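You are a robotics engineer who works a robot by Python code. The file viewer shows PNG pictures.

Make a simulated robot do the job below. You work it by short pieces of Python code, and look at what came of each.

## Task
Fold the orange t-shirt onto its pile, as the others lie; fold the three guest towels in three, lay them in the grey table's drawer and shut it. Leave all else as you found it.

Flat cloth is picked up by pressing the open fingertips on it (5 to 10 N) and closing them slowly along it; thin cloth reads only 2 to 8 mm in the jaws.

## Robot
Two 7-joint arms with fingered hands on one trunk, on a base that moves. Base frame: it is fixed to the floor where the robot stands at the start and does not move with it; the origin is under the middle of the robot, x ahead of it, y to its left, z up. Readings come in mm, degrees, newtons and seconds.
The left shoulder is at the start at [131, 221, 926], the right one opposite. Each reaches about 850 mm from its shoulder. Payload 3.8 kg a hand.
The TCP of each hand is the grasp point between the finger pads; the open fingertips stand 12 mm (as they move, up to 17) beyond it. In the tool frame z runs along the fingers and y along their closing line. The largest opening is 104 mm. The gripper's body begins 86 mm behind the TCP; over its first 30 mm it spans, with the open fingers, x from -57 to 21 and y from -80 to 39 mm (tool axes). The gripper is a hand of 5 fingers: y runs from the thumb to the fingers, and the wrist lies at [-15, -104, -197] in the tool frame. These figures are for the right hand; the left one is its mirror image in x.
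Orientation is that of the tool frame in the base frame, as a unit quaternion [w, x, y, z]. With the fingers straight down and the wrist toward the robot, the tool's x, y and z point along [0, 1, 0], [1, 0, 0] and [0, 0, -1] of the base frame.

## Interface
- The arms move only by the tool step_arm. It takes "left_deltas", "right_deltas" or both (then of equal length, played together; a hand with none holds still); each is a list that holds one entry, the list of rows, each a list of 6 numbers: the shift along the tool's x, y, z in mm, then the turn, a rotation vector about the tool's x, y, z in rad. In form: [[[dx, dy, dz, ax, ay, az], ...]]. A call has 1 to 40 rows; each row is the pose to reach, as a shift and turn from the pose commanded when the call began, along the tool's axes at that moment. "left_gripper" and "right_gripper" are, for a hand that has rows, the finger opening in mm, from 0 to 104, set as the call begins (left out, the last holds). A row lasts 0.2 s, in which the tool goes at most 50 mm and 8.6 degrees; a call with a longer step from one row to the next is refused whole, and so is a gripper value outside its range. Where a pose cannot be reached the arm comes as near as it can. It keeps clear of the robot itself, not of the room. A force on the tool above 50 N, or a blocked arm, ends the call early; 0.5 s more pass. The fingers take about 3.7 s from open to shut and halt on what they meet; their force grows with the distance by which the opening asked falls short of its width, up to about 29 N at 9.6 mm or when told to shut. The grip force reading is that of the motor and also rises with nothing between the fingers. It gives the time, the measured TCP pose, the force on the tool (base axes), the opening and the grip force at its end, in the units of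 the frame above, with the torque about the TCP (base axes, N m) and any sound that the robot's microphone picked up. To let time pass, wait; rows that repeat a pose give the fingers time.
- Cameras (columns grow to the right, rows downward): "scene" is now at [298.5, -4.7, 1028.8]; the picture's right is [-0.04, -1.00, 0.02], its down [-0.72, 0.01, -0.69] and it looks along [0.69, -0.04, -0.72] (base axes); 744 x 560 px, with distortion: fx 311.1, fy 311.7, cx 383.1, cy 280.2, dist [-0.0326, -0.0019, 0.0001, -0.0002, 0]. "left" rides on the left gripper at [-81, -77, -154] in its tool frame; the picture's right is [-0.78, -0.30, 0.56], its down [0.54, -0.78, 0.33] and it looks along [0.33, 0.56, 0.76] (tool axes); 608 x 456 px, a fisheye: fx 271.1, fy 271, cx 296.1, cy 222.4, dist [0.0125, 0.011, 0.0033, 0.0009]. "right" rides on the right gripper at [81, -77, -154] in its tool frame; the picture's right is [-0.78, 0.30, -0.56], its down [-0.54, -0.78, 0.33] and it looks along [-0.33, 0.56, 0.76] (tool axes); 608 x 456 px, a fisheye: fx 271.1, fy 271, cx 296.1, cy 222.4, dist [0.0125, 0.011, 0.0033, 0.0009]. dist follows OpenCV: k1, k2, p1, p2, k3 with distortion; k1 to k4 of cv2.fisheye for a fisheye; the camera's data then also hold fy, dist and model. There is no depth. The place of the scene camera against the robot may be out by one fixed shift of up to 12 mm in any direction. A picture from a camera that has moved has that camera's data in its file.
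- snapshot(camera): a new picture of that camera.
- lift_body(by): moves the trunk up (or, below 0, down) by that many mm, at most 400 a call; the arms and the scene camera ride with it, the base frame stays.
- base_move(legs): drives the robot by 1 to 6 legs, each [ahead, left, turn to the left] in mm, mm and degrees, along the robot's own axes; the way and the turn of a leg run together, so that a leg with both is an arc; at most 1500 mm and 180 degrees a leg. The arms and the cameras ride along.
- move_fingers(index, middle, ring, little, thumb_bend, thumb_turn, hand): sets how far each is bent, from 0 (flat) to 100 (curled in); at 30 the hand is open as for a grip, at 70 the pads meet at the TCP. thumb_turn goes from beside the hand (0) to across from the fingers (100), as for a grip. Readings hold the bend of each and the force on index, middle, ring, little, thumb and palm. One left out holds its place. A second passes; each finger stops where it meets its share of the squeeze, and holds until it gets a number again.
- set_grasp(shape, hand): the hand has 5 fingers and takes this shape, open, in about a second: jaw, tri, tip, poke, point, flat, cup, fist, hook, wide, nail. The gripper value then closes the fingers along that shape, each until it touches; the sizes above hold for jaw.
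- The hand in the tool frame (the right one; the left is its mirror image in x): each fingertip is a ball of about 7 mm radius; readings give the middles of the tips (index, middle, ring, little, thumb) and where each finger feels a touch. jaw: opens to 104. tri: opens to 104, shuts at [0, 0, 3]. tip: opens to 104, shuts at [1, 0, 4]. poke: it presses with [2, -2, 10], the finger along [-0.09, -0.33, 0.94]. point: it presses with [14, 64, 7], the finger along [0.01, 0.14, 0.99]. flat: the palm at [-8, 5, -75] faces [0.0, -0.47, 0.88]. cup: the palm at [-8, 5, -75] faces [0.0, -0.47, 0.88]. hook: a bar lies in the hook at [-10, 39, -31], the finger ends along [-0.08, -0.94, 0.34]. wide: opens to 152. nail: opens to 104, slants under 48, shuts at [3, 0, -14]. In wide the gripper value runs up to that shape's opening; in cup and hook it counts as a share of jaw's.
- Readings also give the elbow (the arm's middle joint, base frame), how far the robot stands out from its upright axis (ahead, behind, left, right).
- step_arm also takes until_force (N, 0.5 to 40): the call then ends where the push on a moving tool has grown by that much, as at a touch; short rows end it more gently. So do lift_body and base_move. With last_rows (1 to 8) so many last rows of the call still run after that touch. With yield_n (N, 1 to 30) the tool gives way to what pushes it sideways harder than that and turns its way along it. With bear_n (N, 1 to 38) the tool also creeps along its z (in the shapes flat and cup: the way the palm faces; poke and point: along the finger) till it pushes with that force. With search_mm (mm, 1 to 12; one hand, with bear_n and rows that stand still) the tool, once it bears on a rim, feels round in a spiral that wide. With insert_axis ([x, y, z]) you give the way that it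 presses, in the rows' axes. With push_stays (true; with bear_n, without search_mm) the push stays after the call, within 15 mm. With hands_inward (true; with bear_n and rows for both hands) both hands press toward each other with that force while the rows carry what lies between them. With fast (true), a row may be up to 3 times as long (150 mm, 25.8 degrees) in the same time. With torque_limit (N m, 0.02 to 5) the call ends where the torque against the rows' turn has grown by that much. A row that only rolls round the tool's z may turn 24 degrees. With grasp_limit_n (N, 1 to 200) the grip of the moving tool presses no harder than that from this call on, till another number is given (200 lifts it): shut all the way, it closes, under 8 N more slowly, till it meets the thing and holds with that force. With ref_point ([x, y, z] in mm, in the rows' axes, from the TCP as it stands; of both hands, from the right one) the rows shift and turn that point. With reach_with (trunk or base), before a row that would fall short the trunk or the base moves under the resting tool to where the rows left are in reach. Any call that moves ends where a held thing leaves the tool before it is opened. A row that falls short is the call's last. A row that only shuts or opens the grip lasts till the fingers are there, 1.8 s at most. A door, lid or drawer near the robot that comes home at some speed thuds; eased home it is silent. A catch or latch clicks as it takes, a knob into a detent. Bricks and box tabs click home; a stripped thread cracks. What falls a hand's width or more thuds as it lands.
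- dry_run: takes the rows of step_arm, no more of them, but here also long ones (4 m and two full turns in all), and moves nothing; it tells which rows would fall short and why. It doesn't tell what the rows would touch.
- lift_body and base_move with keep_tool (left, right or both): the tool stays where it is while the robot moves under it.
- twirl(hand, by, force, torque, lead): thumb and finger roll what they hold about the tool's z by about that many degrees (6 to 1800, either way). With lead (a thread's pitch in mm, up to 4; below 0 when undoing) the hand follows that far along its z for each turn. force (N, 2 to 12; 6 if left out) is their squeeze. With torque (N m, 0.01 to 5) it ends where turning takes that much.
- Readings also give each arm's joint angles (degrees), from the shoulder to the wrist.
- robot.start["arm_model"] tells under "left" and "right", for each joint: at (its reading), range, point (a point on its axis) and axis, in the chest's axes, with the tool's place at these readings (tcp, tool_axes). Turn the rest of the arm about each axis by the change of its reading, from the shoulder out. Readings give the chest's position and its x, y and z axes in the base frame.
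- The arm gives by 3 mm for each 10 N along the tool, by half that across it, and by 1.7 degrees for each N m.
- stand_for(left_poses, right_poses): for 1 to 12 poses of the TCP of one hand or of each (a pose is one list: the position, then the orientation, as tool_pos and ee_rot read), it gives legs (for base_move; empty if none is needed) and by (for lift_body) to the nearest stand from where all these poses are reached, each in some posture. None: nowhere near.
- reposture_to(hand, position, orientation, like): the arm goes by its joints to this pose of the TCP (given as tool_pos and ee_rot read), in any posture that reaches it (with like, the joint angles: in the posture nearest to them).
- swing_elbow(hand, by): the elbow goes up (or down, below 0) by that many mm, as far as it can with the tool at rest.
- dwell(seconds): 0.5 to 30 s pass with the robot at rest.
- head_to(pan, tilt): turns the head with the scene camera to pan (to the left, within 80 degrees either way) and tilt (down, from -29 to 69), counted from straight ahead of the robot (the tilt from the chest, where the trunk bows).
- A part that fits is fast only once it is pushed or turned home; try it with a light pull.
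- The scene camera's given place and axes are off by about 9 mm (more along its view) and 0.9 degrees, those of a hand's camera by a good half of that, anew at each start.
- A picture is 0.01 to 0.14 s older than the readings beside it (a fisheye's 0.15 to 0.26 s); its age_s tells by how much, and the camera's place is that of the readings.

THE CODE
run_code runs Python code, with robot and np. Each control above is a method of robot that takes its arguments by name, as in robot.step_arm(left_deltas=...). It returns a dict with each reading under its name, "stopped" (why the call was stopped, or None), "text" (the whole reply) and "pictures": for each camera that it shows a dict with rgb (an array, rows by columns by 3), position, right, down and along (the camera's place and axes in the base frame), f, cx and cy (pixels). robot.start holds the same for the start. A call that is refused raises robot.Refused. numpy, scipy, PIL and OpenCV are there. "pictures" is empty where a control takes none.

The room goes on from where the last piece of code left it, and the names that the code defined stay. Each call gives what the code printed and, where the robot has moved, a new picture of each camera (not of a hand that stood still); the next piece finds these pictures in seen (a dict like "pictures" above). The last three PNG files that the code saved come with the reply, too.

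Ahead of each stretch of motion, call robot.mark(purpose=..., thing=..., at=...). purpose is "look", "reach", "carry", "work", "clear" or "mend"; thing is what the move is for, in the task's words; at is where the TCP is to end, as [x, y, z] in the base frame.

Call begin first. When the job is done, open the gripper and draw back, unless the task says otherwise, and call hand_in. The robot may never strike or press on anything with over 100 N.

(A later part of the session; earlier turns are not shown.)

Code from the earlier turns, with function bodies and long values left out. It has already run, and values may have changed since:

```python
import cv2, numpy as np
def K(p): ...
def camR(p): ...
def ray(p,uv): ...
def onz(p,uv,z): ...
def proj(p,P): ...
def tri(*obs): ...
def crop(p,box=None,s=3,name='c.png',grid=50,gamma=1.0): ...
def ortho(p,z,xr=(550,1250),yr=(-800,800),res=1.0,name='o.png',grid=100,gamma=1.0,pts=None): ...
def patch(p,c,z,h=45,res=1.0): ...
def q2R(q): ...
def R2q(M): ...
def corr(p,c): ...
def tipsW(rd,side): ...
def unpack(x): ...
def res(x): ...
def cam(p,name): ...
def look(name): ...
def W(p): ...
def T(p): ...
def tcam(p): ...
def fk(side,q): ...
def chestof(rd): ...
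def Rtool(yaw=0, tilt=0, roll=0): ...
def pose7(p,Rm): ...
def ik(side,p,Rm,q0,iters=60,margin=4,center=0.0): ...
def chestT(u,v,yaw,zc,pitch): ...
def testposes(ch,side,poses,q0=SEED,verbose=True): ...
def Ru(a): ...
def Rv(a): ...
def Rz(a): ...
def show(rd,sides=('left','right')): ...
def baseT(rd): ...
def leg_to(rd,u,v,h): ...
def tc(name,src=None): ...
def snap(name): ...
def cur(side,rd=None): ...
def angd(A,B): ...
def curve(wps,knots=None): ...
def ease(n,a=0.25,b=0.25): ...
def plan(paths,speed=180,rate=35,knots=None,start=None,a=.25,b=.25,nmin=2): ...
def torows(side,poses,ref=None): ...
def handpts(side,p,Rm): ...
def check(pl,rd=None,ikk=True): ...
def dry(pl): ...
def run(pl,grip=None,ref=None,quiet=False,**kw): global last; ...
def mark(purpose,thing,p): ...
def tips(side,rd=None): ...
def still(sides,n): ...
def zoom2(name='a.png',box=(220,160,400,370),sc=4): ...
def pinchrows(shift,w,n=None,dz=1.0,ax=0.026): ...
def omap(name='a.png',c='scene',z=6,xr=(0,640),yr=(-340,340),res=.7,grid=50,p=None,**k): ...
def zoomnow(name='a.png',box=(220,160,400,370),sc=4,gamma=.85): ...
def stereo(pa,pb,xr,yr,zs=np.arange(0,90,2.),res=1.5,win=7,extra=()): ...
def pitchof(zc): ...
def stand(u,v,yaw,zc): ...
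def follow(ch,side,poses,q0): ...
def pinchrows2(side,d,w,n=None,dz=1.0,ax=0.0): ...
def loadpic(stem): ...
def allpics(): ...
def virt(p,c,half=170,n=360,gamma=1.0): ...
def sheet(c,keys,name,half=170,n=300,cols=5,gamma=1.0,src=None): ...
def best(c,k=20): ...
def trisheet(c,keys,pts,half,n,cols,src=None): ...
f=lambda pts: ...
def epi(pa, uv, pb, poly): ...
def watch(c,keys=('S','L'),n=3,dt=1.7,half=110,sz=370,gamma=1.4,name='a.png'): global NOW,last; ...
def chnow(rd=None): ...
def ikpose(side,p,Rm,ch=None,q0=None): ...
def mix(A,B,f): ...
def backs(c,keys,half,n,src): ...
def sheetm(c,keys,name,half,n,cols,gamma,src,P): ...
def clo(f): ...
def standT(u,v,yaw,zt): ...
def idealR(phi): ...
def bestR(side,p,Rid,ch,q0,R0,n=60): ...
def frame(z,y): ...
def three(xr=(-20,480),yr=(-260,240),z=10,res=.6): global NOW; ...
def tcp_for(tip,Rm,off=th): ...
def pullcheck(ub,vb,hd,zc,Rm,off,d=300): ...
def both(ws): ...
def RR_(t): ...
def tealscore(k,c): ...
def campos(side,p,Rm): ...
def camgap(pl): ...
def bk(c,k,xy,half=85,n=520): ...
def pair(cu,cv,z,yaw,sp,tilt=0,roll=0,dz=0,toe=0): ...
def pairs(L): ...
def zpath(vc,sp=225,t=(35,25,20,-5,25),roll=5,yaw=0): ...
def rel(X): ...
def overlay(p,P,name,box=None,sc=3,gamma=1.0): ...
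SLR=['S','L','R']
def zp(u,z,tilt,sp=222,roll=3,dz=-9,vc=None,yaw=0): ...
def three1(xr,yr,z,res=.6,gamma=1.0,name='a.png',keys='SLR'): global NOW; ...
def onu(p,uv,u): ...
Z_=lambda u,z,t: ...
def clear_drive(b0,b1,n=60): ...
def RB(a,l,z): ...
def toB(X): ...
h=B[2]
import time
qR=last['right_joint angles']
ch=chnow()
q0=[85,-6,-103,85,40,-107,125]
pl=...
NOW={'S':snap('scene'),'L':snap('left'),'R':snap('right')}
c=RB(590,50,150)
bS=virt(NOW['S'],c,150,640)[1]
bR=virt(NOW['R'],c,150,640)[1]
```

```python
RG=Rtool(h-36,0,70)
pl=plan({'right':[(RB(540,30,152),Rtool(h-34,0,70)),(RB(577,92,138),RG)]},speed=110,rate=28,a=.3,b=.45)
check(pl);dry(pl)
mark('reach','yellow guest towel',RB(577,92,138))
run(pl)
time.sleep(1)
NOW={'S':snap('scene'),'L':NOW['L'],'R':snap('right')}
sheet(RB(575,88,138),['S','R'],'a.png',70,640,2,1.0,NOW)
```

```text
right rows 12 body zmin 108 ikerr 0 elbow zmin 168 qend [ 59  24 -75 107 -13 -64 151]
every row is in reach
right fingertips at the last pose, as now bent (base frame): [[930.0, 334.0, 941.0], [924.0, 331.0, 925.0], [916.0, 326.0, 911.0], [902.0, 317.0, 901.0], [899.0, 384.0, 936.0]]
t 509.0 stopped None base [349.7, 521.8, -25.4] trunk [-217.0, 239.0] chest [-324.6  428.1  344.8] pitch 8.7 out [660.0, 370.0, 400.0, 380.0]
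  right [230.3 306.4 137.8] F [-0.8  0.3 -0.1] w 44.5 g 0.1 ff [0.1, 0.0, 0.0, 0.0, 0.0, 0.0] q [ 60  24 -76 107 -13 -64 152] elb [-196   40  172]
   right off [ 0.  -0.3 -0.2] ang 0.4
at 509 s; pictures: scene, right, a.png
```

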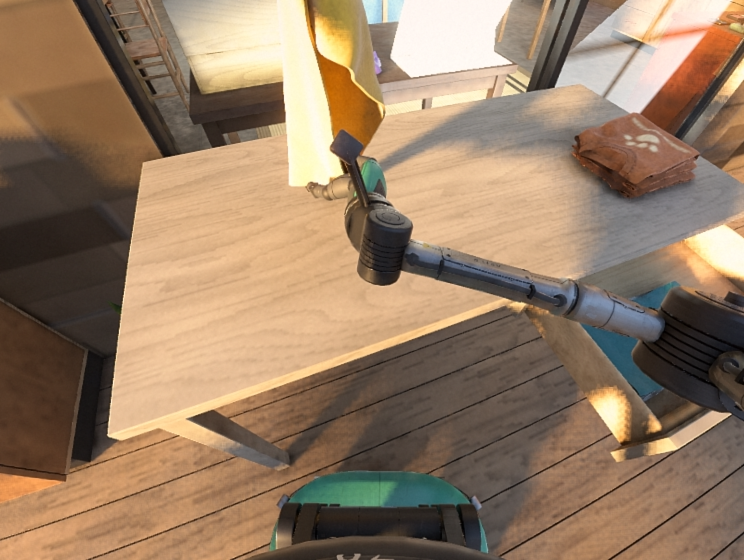

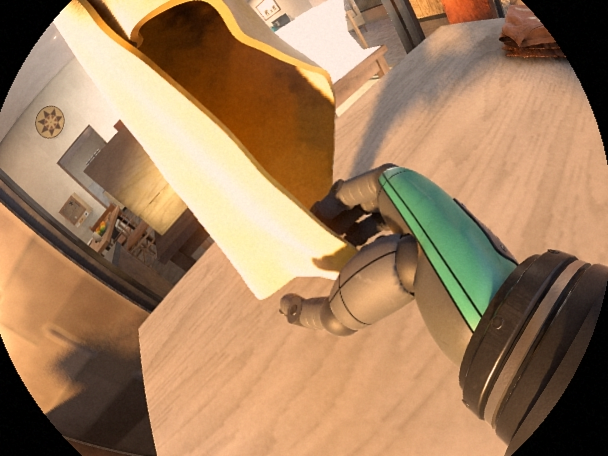

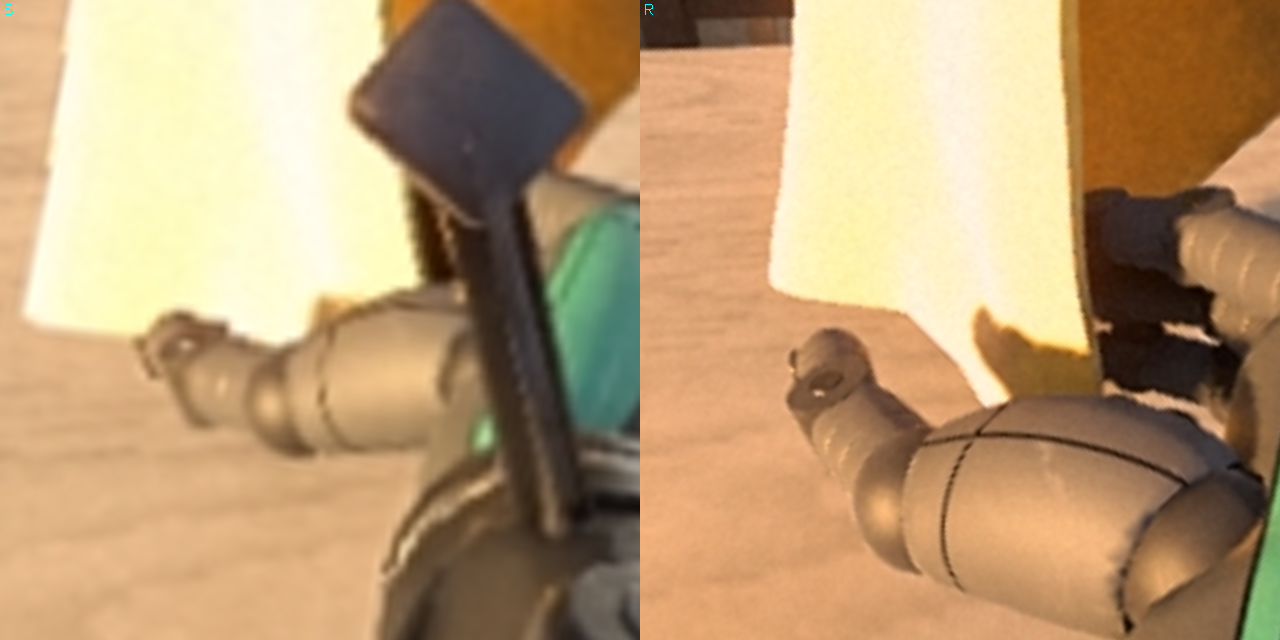

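```python
mark('work','yellow guest towel',RB(577,92,138))
last=robot.step_arm(right_deltas=[[[0.]*6]*2],right_gripper=0);show(last,('left','right'))
w={'left':[(RB(640,100,530),Rtool(h-10,10,25)),(RB(650,125,410),Rtool(h+35,-5,8)),(RB(655,140,325),Rtool(h+68,-25,0))],
   'right':[(RB(600,-70,235),Rtool(h-22,5,50)),(RB(650,-200,300),Rtool(h-8,10,28)),(RB(680,-272,325),Rtool(h,15,12))]}
pl=plan(w,speed=170,rate=36,a=.25,b=.35)
check(pl)
print([round(np.linalg.norm(a[0]-b[0])) for a,b in zip(pl['left'],pl['right'])])
st={sd:pl[sd][-1] for sd in pl}
ch=chnow()
for sd,seq in (('left',[(RB(650,140,275),Rtool(h+70,-28,0)),(RB(560,145,205),Rtool(h+70,-35,0)),(RB(460,150,120),Rtool(h+70,-45,0))]),):
    we,mg,Q,El=follow(ch,sd,pl[sd]+seq,last[sd+'_joint angles']);print(round(we),mg.round(),Q[-4:].round(),[toB(e).round() for e in El[-4:]])
for a_,l_ in [(640,130),(670,130),(690,100)]:
    e,q,el=ikpose('right',RB(a_,l_,16),Rtool(h+80,-5),ch,[75,40,-104,92,14,-48,94]);print(round(e),q.round(),toB(el).round())
```

```text
t 512.2 stopped None base [349.7, 521.8, -25.4] trunk [-217.0, 239.0] chest [-324.5  428.1  344.8] pitch 8.7 out [660.0, 370.0, 400.0, 380.0]
  left [281.5 278.9 585.1] F [-0.2  0.4 -1.1] w 0.0 g 28.8 ff [0.0, 0.0, 0.0, 0.0, 0.1, 0.0] q [130  26 -72  70  75 -69 -14] elb [ 44 633 490]
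  right [230.7 306.4 137.3] F [-0.9  0.2  0.1] w 0.0 g 29.1 ff [0.1, 0.0, 0.0, 0.0, 0.1, 0.0] q [ 60  24 -76 107 -13 -64 152] elb [-196   40  172]
left rows 26 body zmin 343 ikerr 1 elbow zmin 437 qend [ 117   -2  -80   11   72 -108   78]
right rows 26 body zmin 111 ikerr 0 elbow zmin 174 qend [102  55 -71  82  75 -60  31]
[448, 443, 435, 424, 411, 396, 380, 364, 350, 337, 324, 313, 305, 302, 304, 310, 321, 334, 348, 361, 374, 386, 395, 403, 409, 413]
189 [36. 17. 61.  2. 78.  2. 93.] [[ 117.   -2.  -80.   11.   72. -108.   78.]
 [ 113.   -2.  -79.   10.   73. -106.   79.]
 [ 106.   -2.  -79.    8.   79. -113.   76.]
 [  94.   -0.  -79.    4.   86. -113.   68.]] [array([329., 182., 437.]), array([335., 182., 416.]), array([343., 186., 382.]), array([347., 194., 323.])]
26 [ 87. -14. -89.  18. 109. -56. -57.] [ 326. -119.  282.]
50 [ 87. -15. -88.  15. 109. -53. -60.] [ 324. -114.  282.]
57 [ 86. -12. -82.  15. 104. -54. -63.] [ 329. -128.  282.]
at 512 s; pictures: scene, right
```

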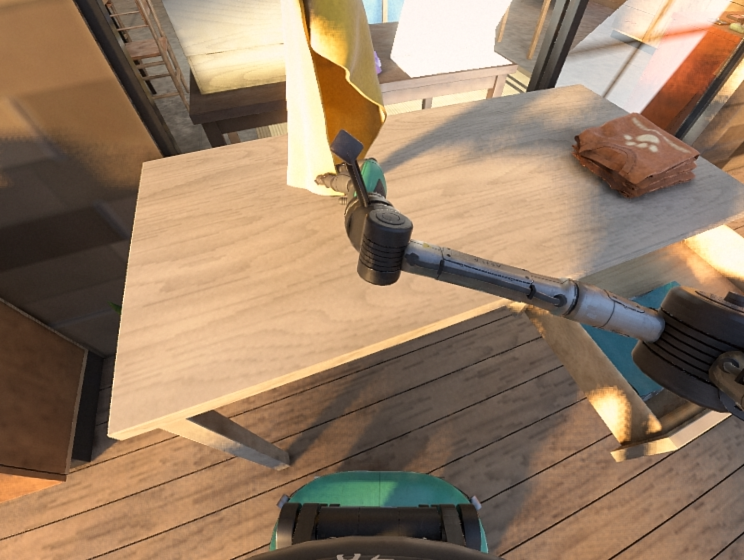

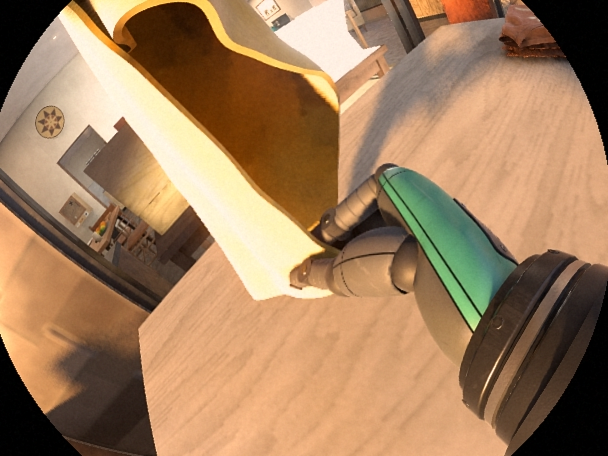

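```python
for a_,l_ in [(560,150),(560,80),(600,120),(600,60),(600,0),(640,0),(640,-60)]:
    o=[]
    for y_,t_ in [(50,-8),(65,-8),(80,-8),(65,5),(80,5)]:
        e,q,el=ikpose('right',RB(a_,l_,16),Rtool(h+y_,t_),ch,[80,20,-90,60,100,-50,-40]);o.append((round(e),int(q[3])))
    print('F',(a_,l_),RB(a_,l_,0)[:2].round(),o)
for a_,l_,z_ in [(600,100,300),(600,30,300),(450,100,150),(450,30,150),(420,30,150),(400,0,120),(400,100,120)]:
    o=[]
    for y_,t_,r_ in [(30,0,0),(45,0,0),(60,0,0),(45,15,0),(60,15,0),(45,-15,0),(45,0,-25),(60,0,-25),(60,-20,-25)]:
        e,q,el=ikpose('left',RB(a_,l_,z_),Rtool(h+y_,t_,r_),ch,[100,15,-90,80,50,-100,90]);o.append((round(e),int(q[1]),int(q[5])))
    print('Q',(a_,l_,z_),o)
```

```text
F (560, 150) [236. 367.] [(0, 59), (0, 54), (0, 45), (0, 67), (0, 57)]
F (560, 80) [210. 302.] [(0, 73), (0, 68), (0, 61), (0, 78), (0, 68)]
F (600, 120) [262. 324.] [(0, 50), (0, 42), (0, 28), (0, 58), (0, 44)]
F (600, 60) [240. 268.] [(0, 62), (0, 56), (0, 46), (0, 67), (0, 55)]
F (600, 0) [218. 213.] [(0, 70), (0, 64), (0, 56), (0, 72), (0, 61)]
F (640, 0) [255. 198.] [(0, 54), (0, 45), (0, 31), (0, 57), (0, 41)]
F (640, -60) [233. 142.] [(0, 60), (0, 52), (0, 40), (0, 60), (0, 45)]
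Q (600, 100, 300) [(0, 25, -96), (0, 19, -100), (0, 12, -103), (0, 17, -101), (0, 7, -106), (0, 19, -101), (0, 36, -93), (0, 30, -100), (0, 34, -95)]
Q (600, 30, 300) [(0, 13, -97), (0, 7, -101), (0, 0, -105), (0, 4, -102), (0, -5, -108), (0, 7, -102), (0, 24, -94), (0, 17, -101), (0, 23, -96)]
Q (450, 100, 150) [(0, 38, -99), (0, 31, -100), (0, 25, -101), (0, 20, -103), (0, 11, -103), (0, 39, -97), (0, 48, -101), (0, 39, -109), (0, 50, -97)]
Q (450, 30, 150) [(0, 23, -98), (0, 16, -98), (0, 11, -99), (0, 5, -102), (0, -1, -103), (0, 25, -95), (0, 32, -105), (0, 23, -107), (0, 35, -101)]
Q (420, 30, 150) [(0, 22, -97), (0, 16, -97), (0, 10, -98), (0, 3, -100), (0, -2, -102), (0, 26, -95), (0, 31, -108), (0, 22, -111), (0, 36, -103)]
Q (400, 0, 120) [(0, 15, -97), (0, 9, -97), (0, 4, -97), (0, -3, -101), (0, -9, -102), (0, 20, -94), (0, 23, -111), (15, 17, -112), (0, 29, -108)]
Q (400, 100, 120) [(0, 39, -101), (0, 31, -101), (0, 24, -100), (0, 16, -103), (0, 8, -101), (0, 41, -98), (21, 45, -106), (0, 38, -111), (0, 52, -100)]
at 512 s; pictures: none, as the robot has not moved
```

```python
w={'left':[(RB(630,90,535),Rtool(h-20,12,28)),(RB(620,90,420),Rtool(h+20,0,10)),(RB(612,92,325),Rtool(h+52,-10,0))],
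   'right':[(RB(595,-80,235),Rtool(h-22,5,50)),(RB(630,-230,305),Rtool(h-8,10,28)),(RB(645,-328,328),Rtool(h,15,12))]}
pl=plan(w,speed=170,rate=36,a=.25,b=.35)
check(pl);dry(pl)
print([round(np.linalg.norm(a[0]-b[0])) for a,b in zip(pl['left'],pl['right'])])
mark('work','yellow guest towel',RB(645,-328,328))
run(pl)
time.sleep(2)
NOW={'S':snap('scene'),'L':snap('left'),'R':snap('right')}
c=RB(630,-110,180)
sheet(c,SLR,'a.png',300,640,3,1.0,NOW)
```

```text
left rows 22 body zmin 363 ikerr 0 elbow zmin 431 qend [ 116   13  -83   59   71 -111   91]
right rows 22 body zmin 112 ikerr 0 elbow zmin 175 qend [101  65 -69  87  80 -61  26]
every row is in reach
left fingertips at the last pose, as now bent (base frame): [[950.0, 341.0, 1118.0], [942.0, 357.0, 1118.0], [929.0, 367.0, 1123.0], [926.0, 383.0, 1136.0], [935.0, 340.0, 1123.0]]
right fingertips at the last pose, as now bent (base frame): [[800.0, -49.0, 1125.0], [791.0, -61.0, 1121.0], [780.0, -77.0, 1120.0], [771.0, -92.0, 1131.0], [785.0, -48.0, 1120.0]]
[447, 439, 427, 412, 394, 374, 356, 339, 324, 311, 302, 299, 303, 313, 330, 347, 365, 382, 396, 408, 416, 421]
t 518.2 stopped None base [349.7, 521.8, -25.4] trunk [-217.0, 239.0] chest [-324.7  428.1  344.9] pitch 8.7 out [680.0, 370.0, 340.0, 540.0]
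  left [262.  294.7 325.2] F [-0.2 -0.1 -0.3] w 0.0 g 29.0 ff [0.0, 0.0, 0.0, 0.0, 0.0, 0.1] q [ 118   14  -86   60   75 -110   92] elb [ 61 556 439]
  right [ 137.9 -109.4  327.3] F [-0.3  0.4 -0.6] w 0.0 g 29.0 ff [0.1, 0.1, 0.1, 0.0, 0.1, 0.0] q [100  65 -67  88  80 -61  26] elb [-325  -81  353]
   left off [-0.9  0.8  0.2] ang 0.2
   right off [-1.8 -0.4 -0.7] ang 0.4
at 521 s; pictures: scene, right, left, a.png
```

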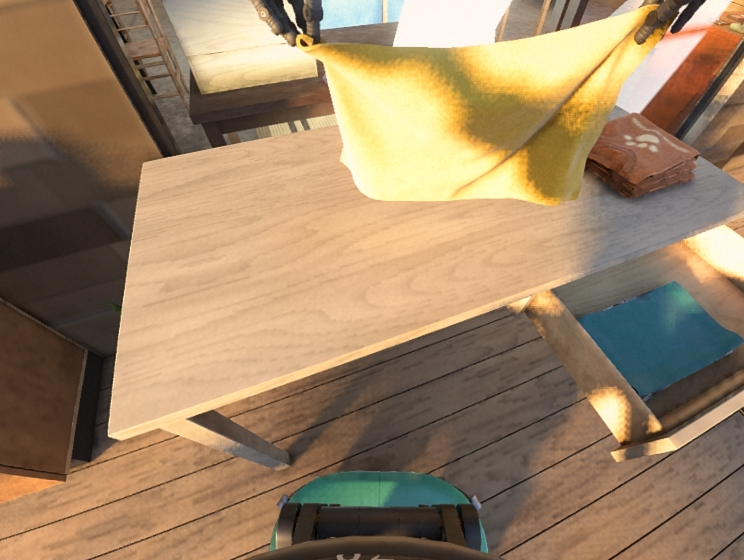

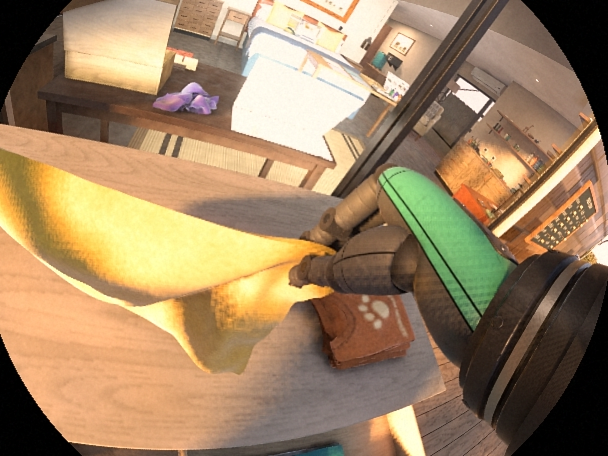

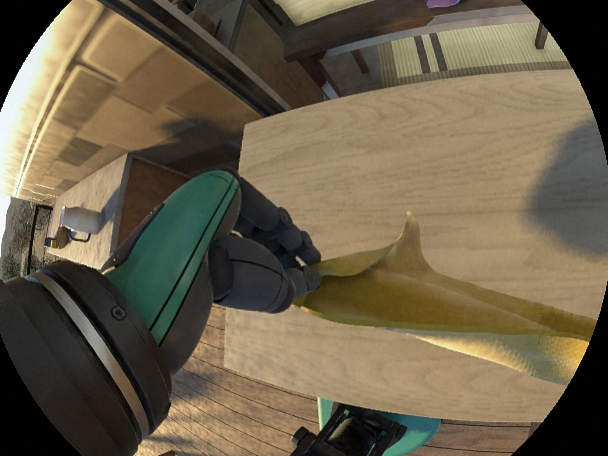

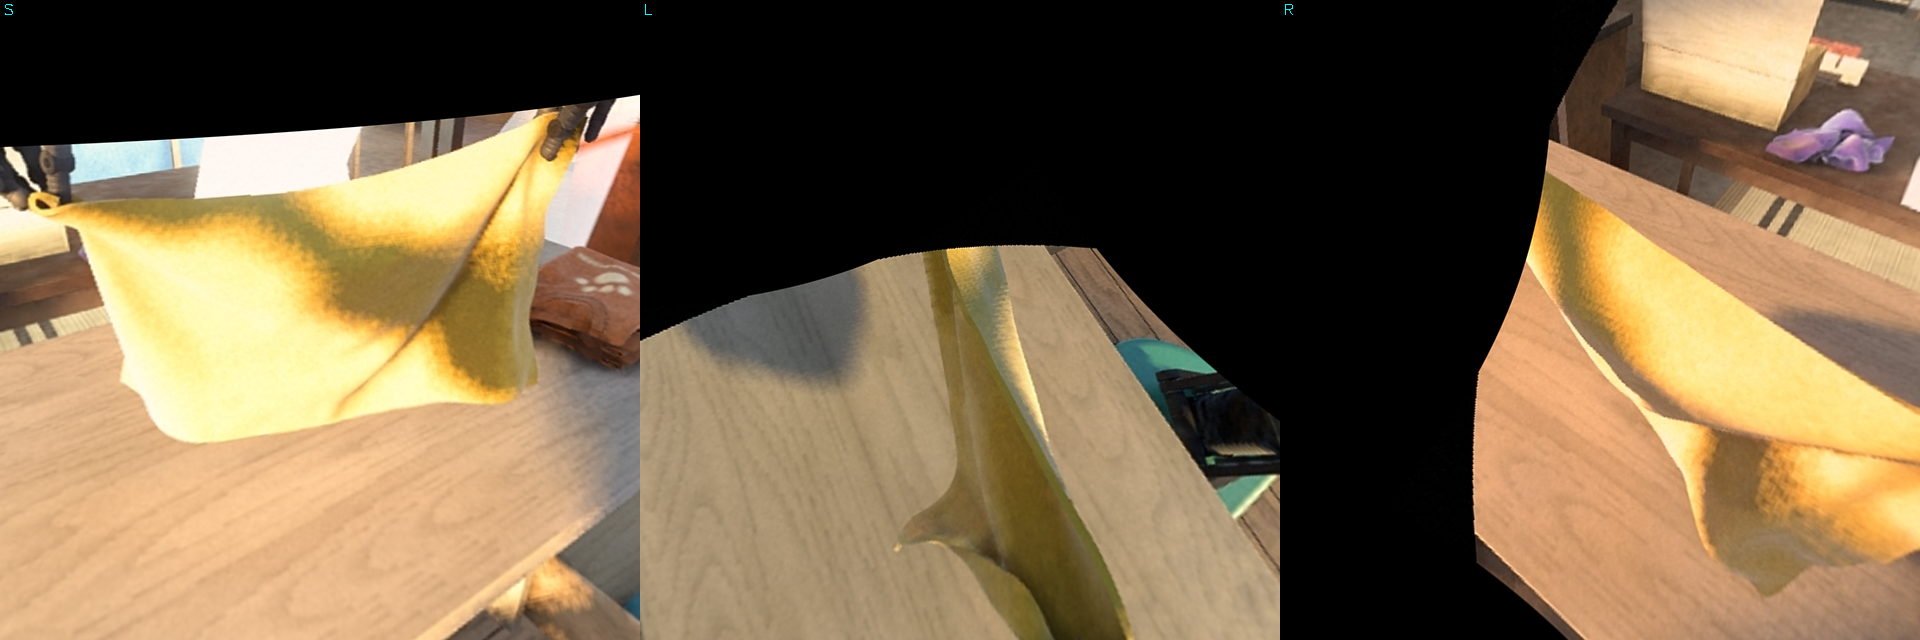

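```python
X,e=trisheet(c,SLR,[(120,381),(896,549)],300,640,3,NOW);print('F',toB(X).round(),e)
X,e=trisheet(c,SLR,[(537,382),(1762,597)],300,640,3,NOW);print('D',toB(X).round(),e)
c2=RB(650,30,110)
sheet(c2,['S','L'],'a.png',130,700,2,1.0,NOW)
```

```text
F [713.  88.  86.] [0.9, 0.9]
D [ 635. -363.   66.] [0.5, 0.5]
at 521 s; pictures: a.png
```

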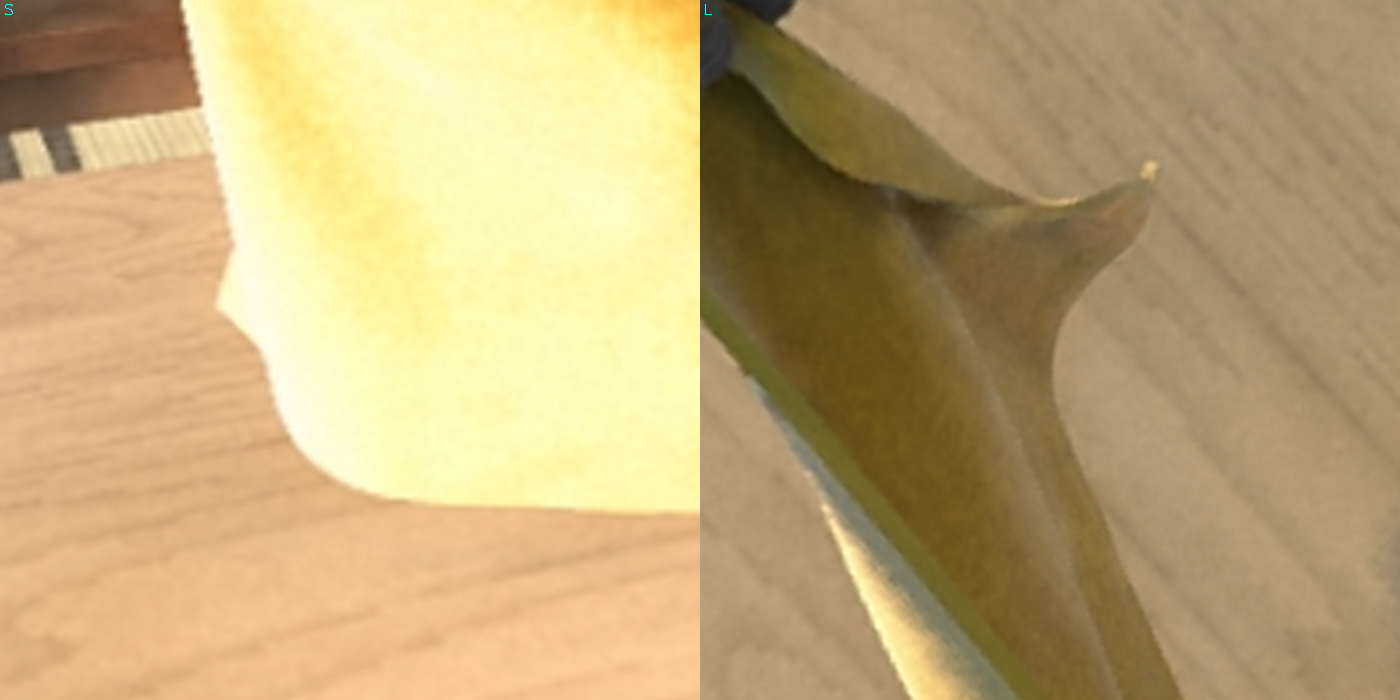

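```python
w={'left':[(RB(590,98,288),Rtool(h+54,-10,0)),(RB(545,102,250),Rtool(h+56,-10,0)),(RB(435,106,140),Rtool(h+58,-12,0))],
   'right':[(RB(632,-330,290),Rtool(h,13,12)),(RB(595,-328,250),Rtool(h,8,12)),(RB(515,-322,130),Rtool(h,0,12))]}
pl=plan(w,speed=110,rate=30,a=.25,b=.3)
check(pl)
print([round(np.linalg.norm(a[0]-b[0])) for a,b in zip(pl['left'],pl['right'])])
mark('work','yellow guest towel',RB(515,-322,130))
run(pl)
NOW={'S':snap('scene'),'L':snap('left'),'R':snap('right')}
c=RB(570,60,30)
sheet(c,SLR,'a.png',170,640,3,1.2,NOW)
```

```text
left rows 16 body zmin 175 ikerr 0 elbow zmin 351 qend [ 101   38  -90  118   75 -109  135]
right rows 16 body zmin 169 ikerr 0 elbow zmin 332 qend [ 84  85 -78 114  77 -51  36]
[424, 426, 428, 431, 432, 433, 433, 434, 434, 435, 435, 435, 435, 436, 436, 436]
t 525.0 stopped None base [349.7, 521.8, -25.4] trunk [-217.0, 239.0] chest [-324.6  428.   344.7] pitch 8.7 out [560.0, 370.0, 430.0, 580.0]
  left [102.8 371.4 140.2] F [ 0.  -0.4 -0.3] w 0.0 g 29.6 ff [0.0, 0.0, 0.0, 0.1, 0.1, 0.0] q [ 114   37 -103  118   82 -100  137] elb [ 76 673 399]
  right [ 21.  -56.3 129.9] F [-0.2  0.7 -0.4] w 0.0 g 29.2 ff [0.0, 0.0, 0.0, 0.1, 0.0, 0.1] q [ 81  85 -75 114  77 -51  36] elb [-425  -80  331]
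   left off [-0.5 -0.3  0.2] ang 0.3
   right off [ 0.  -0.4 -0.1] ang 0.3
at 525 s; pictures: scene, right, left, a.png
```

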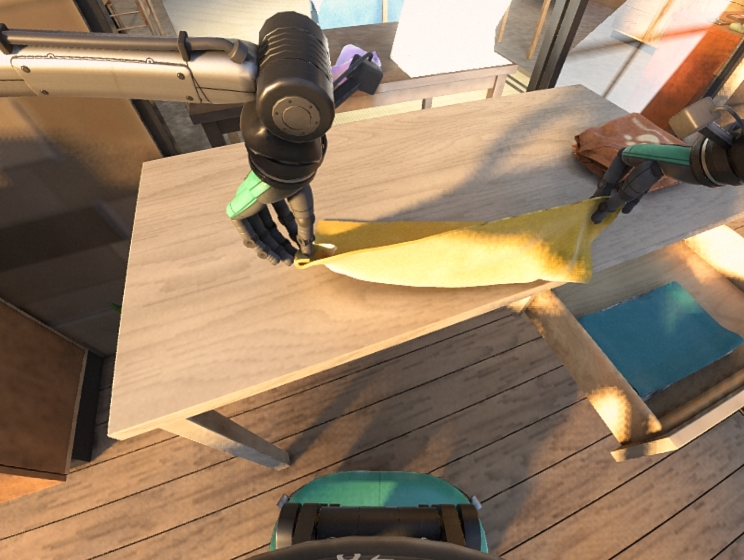

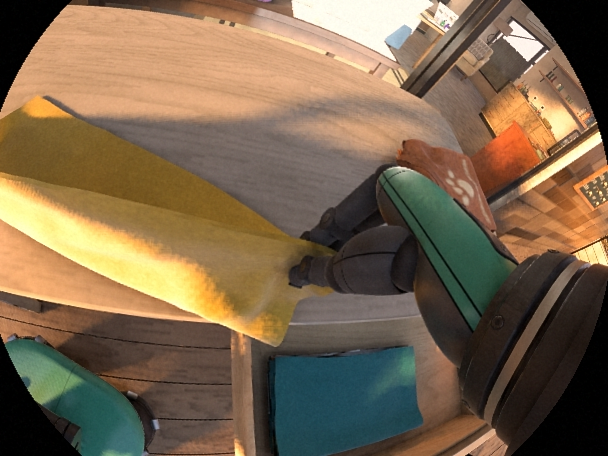

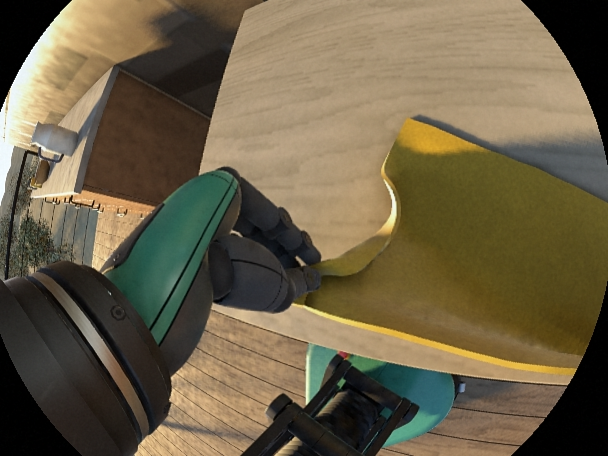

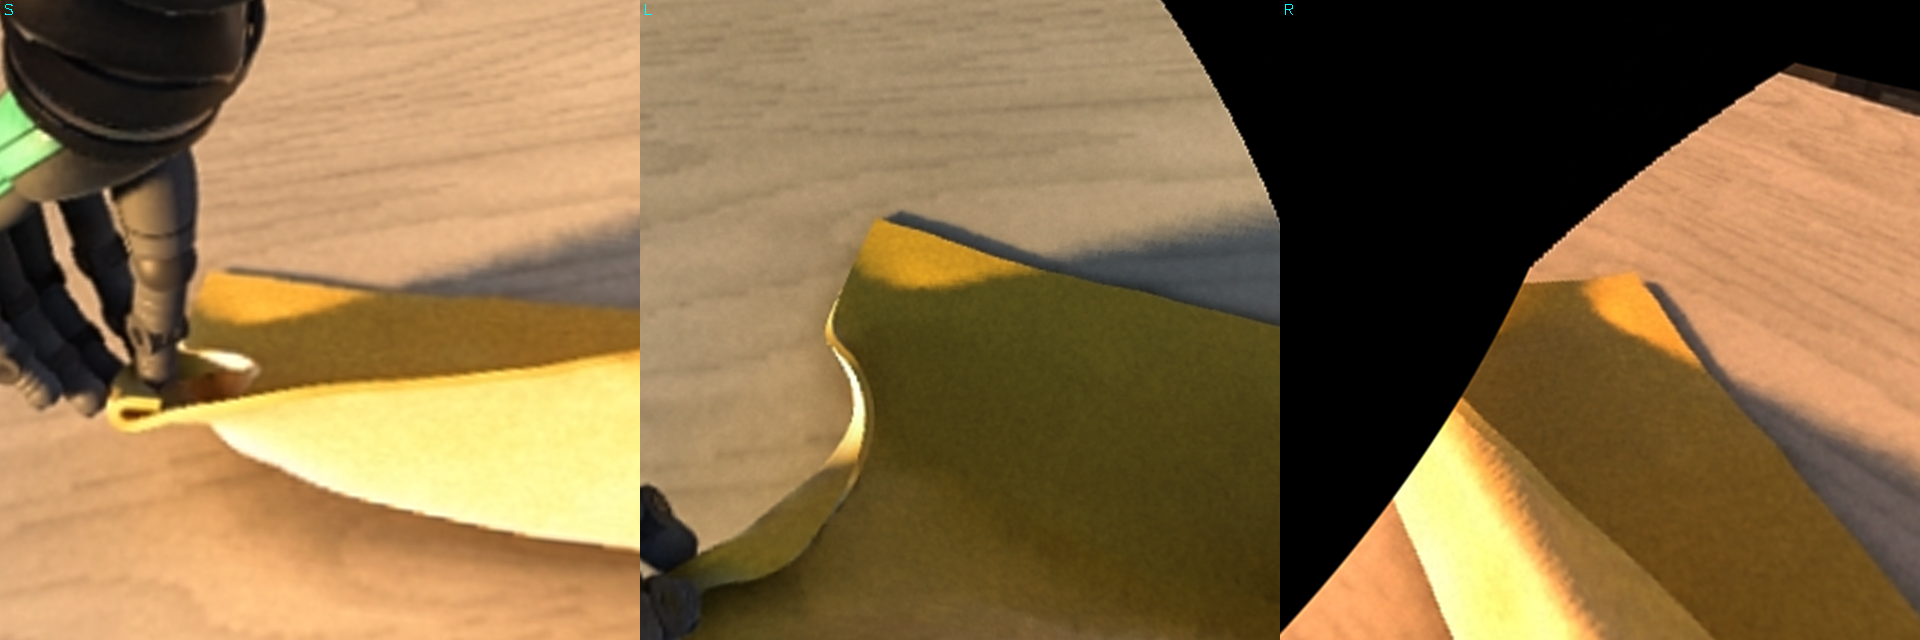

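```python
X,e=trisheet(c,SLR,[(208,274),(880,219),(1636,272)],170,640,3,NOW);print('F',toB(X).round(),e)
bL=virt(NOW['L'],c,170,640)[1];bR=virt(NOW['R'],c,170,640)[1];bS=virt(NOW['S'],c,170,640)[1]
for q in [(240,219),(220,255),(205,285),(188,325)]: print('short',toB(onz(NOW['L'],bL(*q),6)[0]).round(),toB(epi(NOW['L'],bL(*q),NOW['R'],[bR(*x) for x in [(356,272),(310,280),(245,282)]])[0]).round())
for q in [(320,243),(400,268),(560,306)]: print('long',toB(onz(NOW['L'],bL(*q),6)[0]).round())
print(toB(NOW['L']['position']).round())
```

```text
F [626. 132.   3.] [2.2, 3.0, 1.1]
short [626. 129.   6.] [624. 128.   6.]
short [599. 132.   6.] [600. 132.   5.]
short [578. 133.   6.] [578. 133.   8.]
short [552. 134.   6.] [550. 131.  15.]
long [625.  77.   6.]
long [623.  26.   6.]
long [627. -69.   6.]
[478.  31. 310.]
at 525 s; pictures: none, as the robot has not moved
```

```python
ch=chnow()
for a_,l_ in [(598,119),(580,110),(560,100),(570,80)]:
    o=[]
    for y_,t_ in [(75,-5),(82,-5),(90,-5),(75,-12),(82,-12),(90,-12)]:
        e,q,el=ikpose('right',RB(a_,l_,14),Rtool(h+y_,t_,2),ch,[80,20,-90,60,100,-50,-40]);o.append((round(e),int(q[1]),int(q[3])))
    print((a_,l_),o)
RF=Rtool(h+80,-5,2)
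print('camR',toB(campos('right',RB(598,119,14),RF)).round(),'camL',toB(campos('left',*cur('left'))).round())
print(toB(cur('left')[0]+cur('left')[1]@np.array([15,-104,-197])).round(),toB(RB(598,119,14)+RF@np.array([-15,-104,-197])).round(),toB(el).round())
```

```text
(598, 119) [(0, -5, 36), (0, -10, 26), (6, -15, 14), (0, -17, 17), (8, -15, 20), (15, -15, 18)]
(580, 110) [(0, 1, 49), (0, 0, 43), (0, -5, 34), (0, -4, 40), (0, -7, 34), (0, -12, 24)]
(560, 100) [(0, 7, 60), (0, 5, 55), (0, 2, 49), (0, 2, 53), (0, 0, 49), (0, -2, 44)]
(570, 80) [(0, 9, 59), (0, 7, 55), (0, 4, 48), (0, 4, 53), (0, 2, 49), (0, 0, 44)]
camR [513.  70. 177.] camL [481.  26. 307.]
[390.  63. 355.] [605.  30. 219.] [ 338. -188.  264.]
at 525 s; pictures: none, as the robot has not moved
```

```python
pl=plan({'right':[(RB(552,-312,52),Rtool(h+6,0,10))]},speed=110,rate=30,a=.3,b=.35)
mark('carry','yellow guest towel',RB(552,-312,52))
run(pl)
RF=Rtool(h+72,-4.5,1)
pl=plan({'right':[(RB(556,-308,75),Rtool(h+10,0,8)),(RB(572,-200,110),Rtool(h+30,0,5)),(RB(590,10,90),Rtool(h+60,-3,2)),(RB(594,118,42),RF)]},speed=190,rate=34,a=.45,b=.3)
check(pl)
print([int(toB(x[0])[2]) for x in pl['right']])
mark('reach','yellow guest towel',RB(594,118,42))
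run(pl,grip={'right':32})
NOW={'S':snap('scene'),'L':snap('left'),'R':snap('right')}
c=RB(598,125,8)
sheet(c,SLR,'a.png',70,640,3,1.0,NOW)
```

```text
t 527.4 stopped None base [349.7, 521.8, -25.4] trunk [-217.0, 239.0] chest [-324.9  428.1  345.9] pitch 8.6 out [600.0, 370.0, 430.0, 560.0]
  right [ 58.9 -60.4  52.5] F [-0.3  0.9 -0.1] w 0.0 g 29.2 ff [0.1, 0.1, 0.0, 0.0, 0.0, 0.0] q [ 78  75 -82 102  75 -42  29] elb [-378  -83  308]
   right off [-0.2 -0.3  0.5] ang 0.2
right rows 19 body zmin 86 ikerr 0 elbow zmin 275 qend [ 85   0 -82  48  91 -58 -30]
[59, 69, 78, 87, 96, 104, 109, 109, 108, 105, 101, 97, 91, 83, 72, 61, 52, 45, 42]
t 531.6 stopped None base [349.7, 521.8, -25.4] trunk [-217.0, 239.0] chest [-324.4  428.2  344.9] pitch 8.7 out [660.0, 370.0, 430.0, 340.0]
  right [256.5 324.8  43.7] F [-0.3  0.2  0. ] w 31.2 g 0.0 ff [0.0, 0.1, 0.0, 0.0, 0.0, 0.1] q [ 85   1 -81  49  90 -58 -30] elb [-95 128 273]
   right off [0.9 0.2 1.7] ang 0.4
at 532 s; pictures: scene, right, a.png
```

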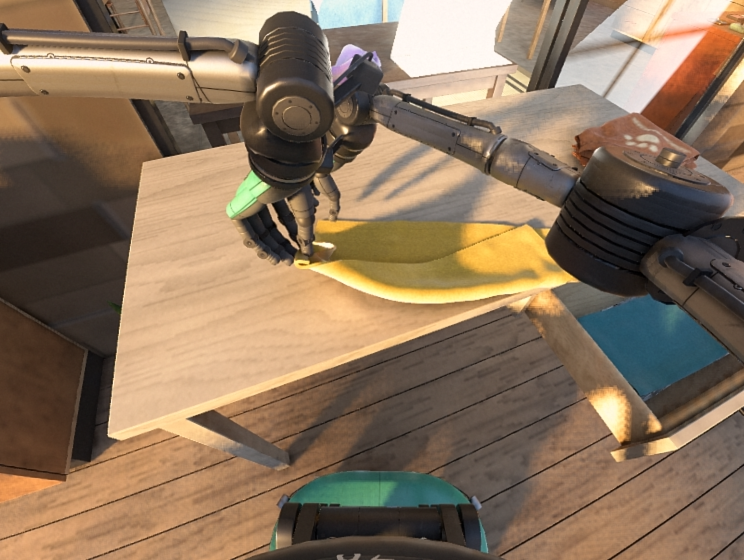

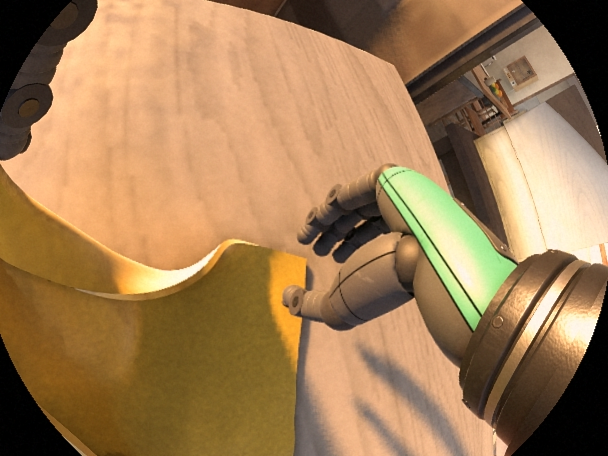

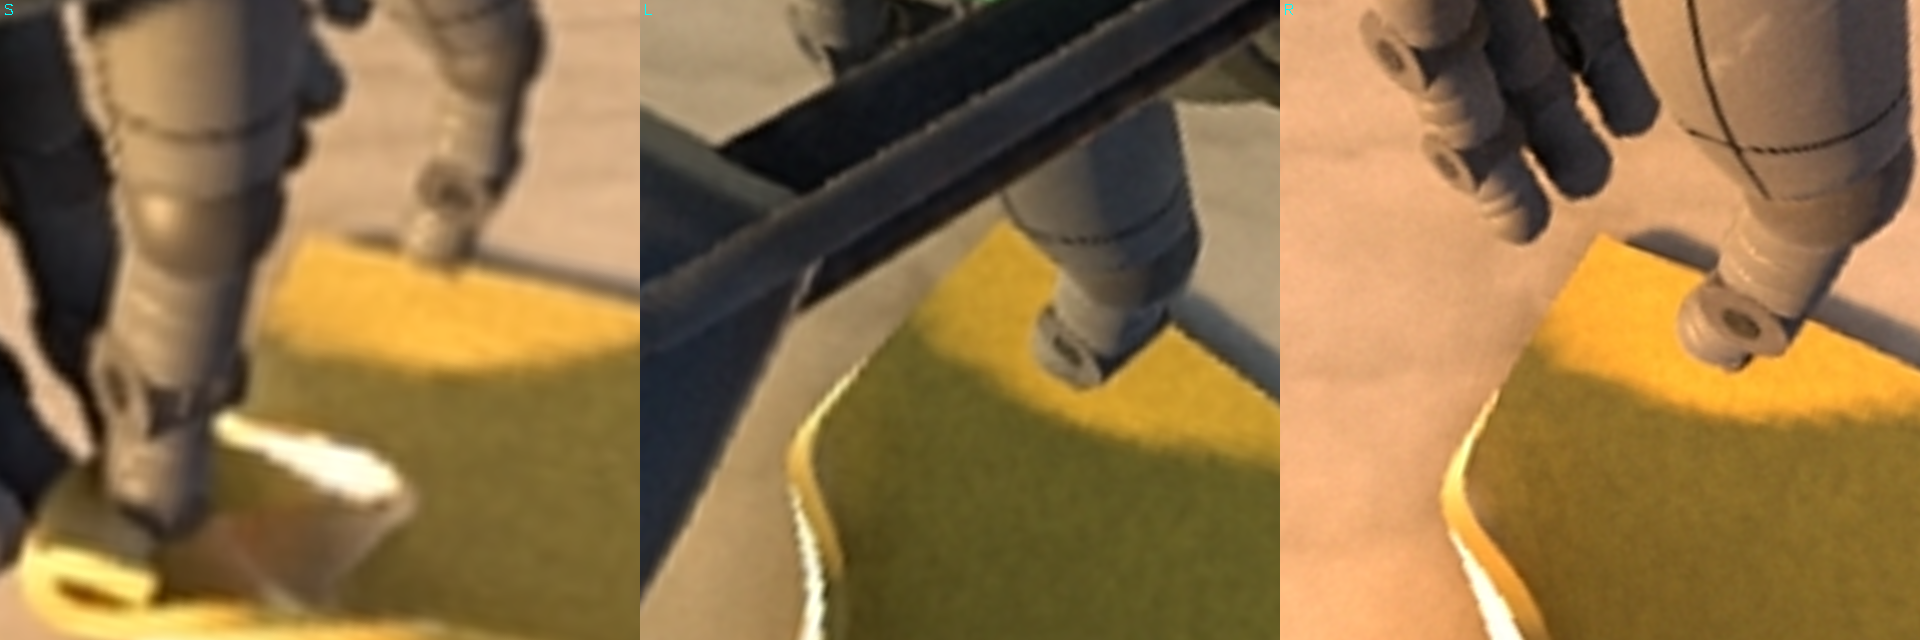

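```python
bR=virt(NOW['R'],c,70,640)[1];bL=virt(NOW['L'],c,70,640)[1]
for q in [(322,234),(290,278),(260,320),(215,395)]: print([toB(onz(NOW['R'],bR(*q),z)[0]).round(1) for z in (5,10)],toB(epi(NOW['R'],bR(*q),NOW['L'],[bL(*x) for x in [(380,210),(365,225),(290,300),(225,360),(170,420)]])[0]).round())
print(np.array([toB(t) for t in tips('right')]).round(1),toB(cur('right')[0]).round(1))
```

```text
[array([620.7, 135.3,   5. ]), array([617.6, 133.8,  10. ])] [665. 156. -64.]
[array([606.5, 136.6,   5. ]), array([603.7, 135. ,  10. ])] [ 718.  198. -194.]
[array([593.7, 137.6,   5. ]), array([591.2, 136. ,  10. ])] [ 710.  211. -228.]
[array([573.1, 137.7,   5. ]), array([571.1, 136.1,  10. ])] [598. 158. -59.]
[[595.9 142.6  38.4]
 [612.1 136.7  37.4]
 [627.9 132.4  42.3]
 [643.6 129.4  53. ]
 [586.3  95.8  42.6]] [594.8 118.5  43.7]
at 532 s; pictures: none, as the robot has not moved
```

```python
sheetm(c+[0,0,25],['R','L'],'a.png',55,700,2,.8,NOW,tips('right'))
```

```text
at 532 s; pictures: a.png
```

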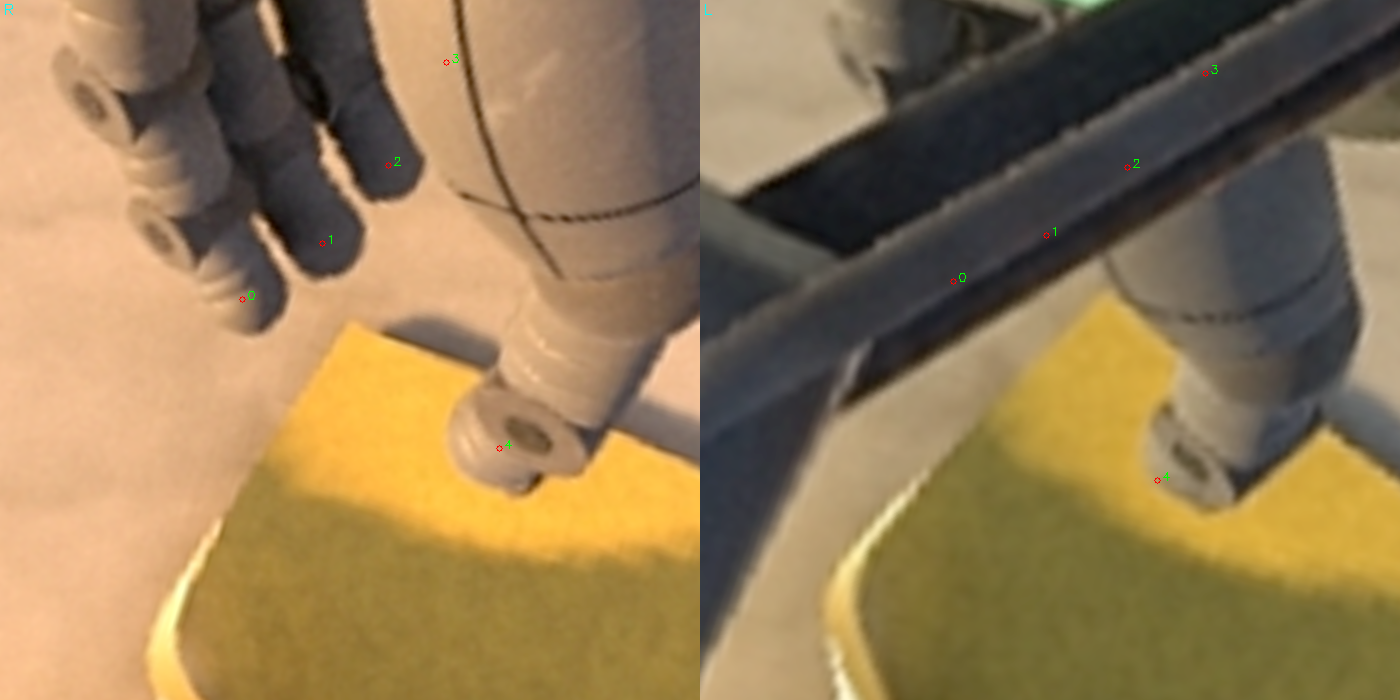

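```python
pl=plan({'right':[(RB(589,127.5,27),RF),(RB(589,127.5,8),RF)]},speed=32,rate=20,a=.2,b=.1)
check(pl)
mark('reach','yellow guest towel',RB(589,127.5,17))
run(pl,until_force=3)
print(np.array([toB(t) for t in tips('right')]).round(1),toB(cur('right')[0]).round(1))
NOW={'S':snap('scene'),'L':snap('left'),'R':snap('right')}
c=RB(592,126,10)
sheet(c,SLR,'a.png',50,640,3,.9,NOW)
```

```text
right rows 8 body zmin 52 ikerr 0 elbow zmin 258 qend [ 82  -2 -82  45  89 -55 -31]
t 534.0 stopped stopped in row 8 (right hand): the force on the tool changed by as much as was asked; the commanded pose now lies on the row's line, as far along as the tool got base [349.7, 521.8, -25.4] trunk [-217.0, 239.0] chest [-324.7  428.1  344.9] pitch 8.7 out [660.0, 370.0, 430.0, 340.0]
  right [254.5 335.1  13. ] F [-0.4  0.7  1.1] w 31.4 g 0.1 ff [1.1, 0.2, 0.0, 0.0, 0.1, 0.1] q [ 82  -2 -81  45  89 -56 -31] elb [-94 143 259]
   right off [ 0.1 -0.2  5. ] ang 0.3
['right_touch: [[9.9, 24.3, 11.7], -, -, -, -]', "stopped in row 8 (right hand): the force on the tool changed by as much as was asked; the commanded pose now lies on the row's line, as far along as the tool got"]
[[590.3 151.4   7.5]
 [606.5 145.5   6.4]
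 [622.3 141.2  11.2]
 [638.1 138.2  21.7]
 [580.6 104.7  12.1]] [589.1 127.3  13. ]
at 534 s; pictures: scene, right, a.png
```

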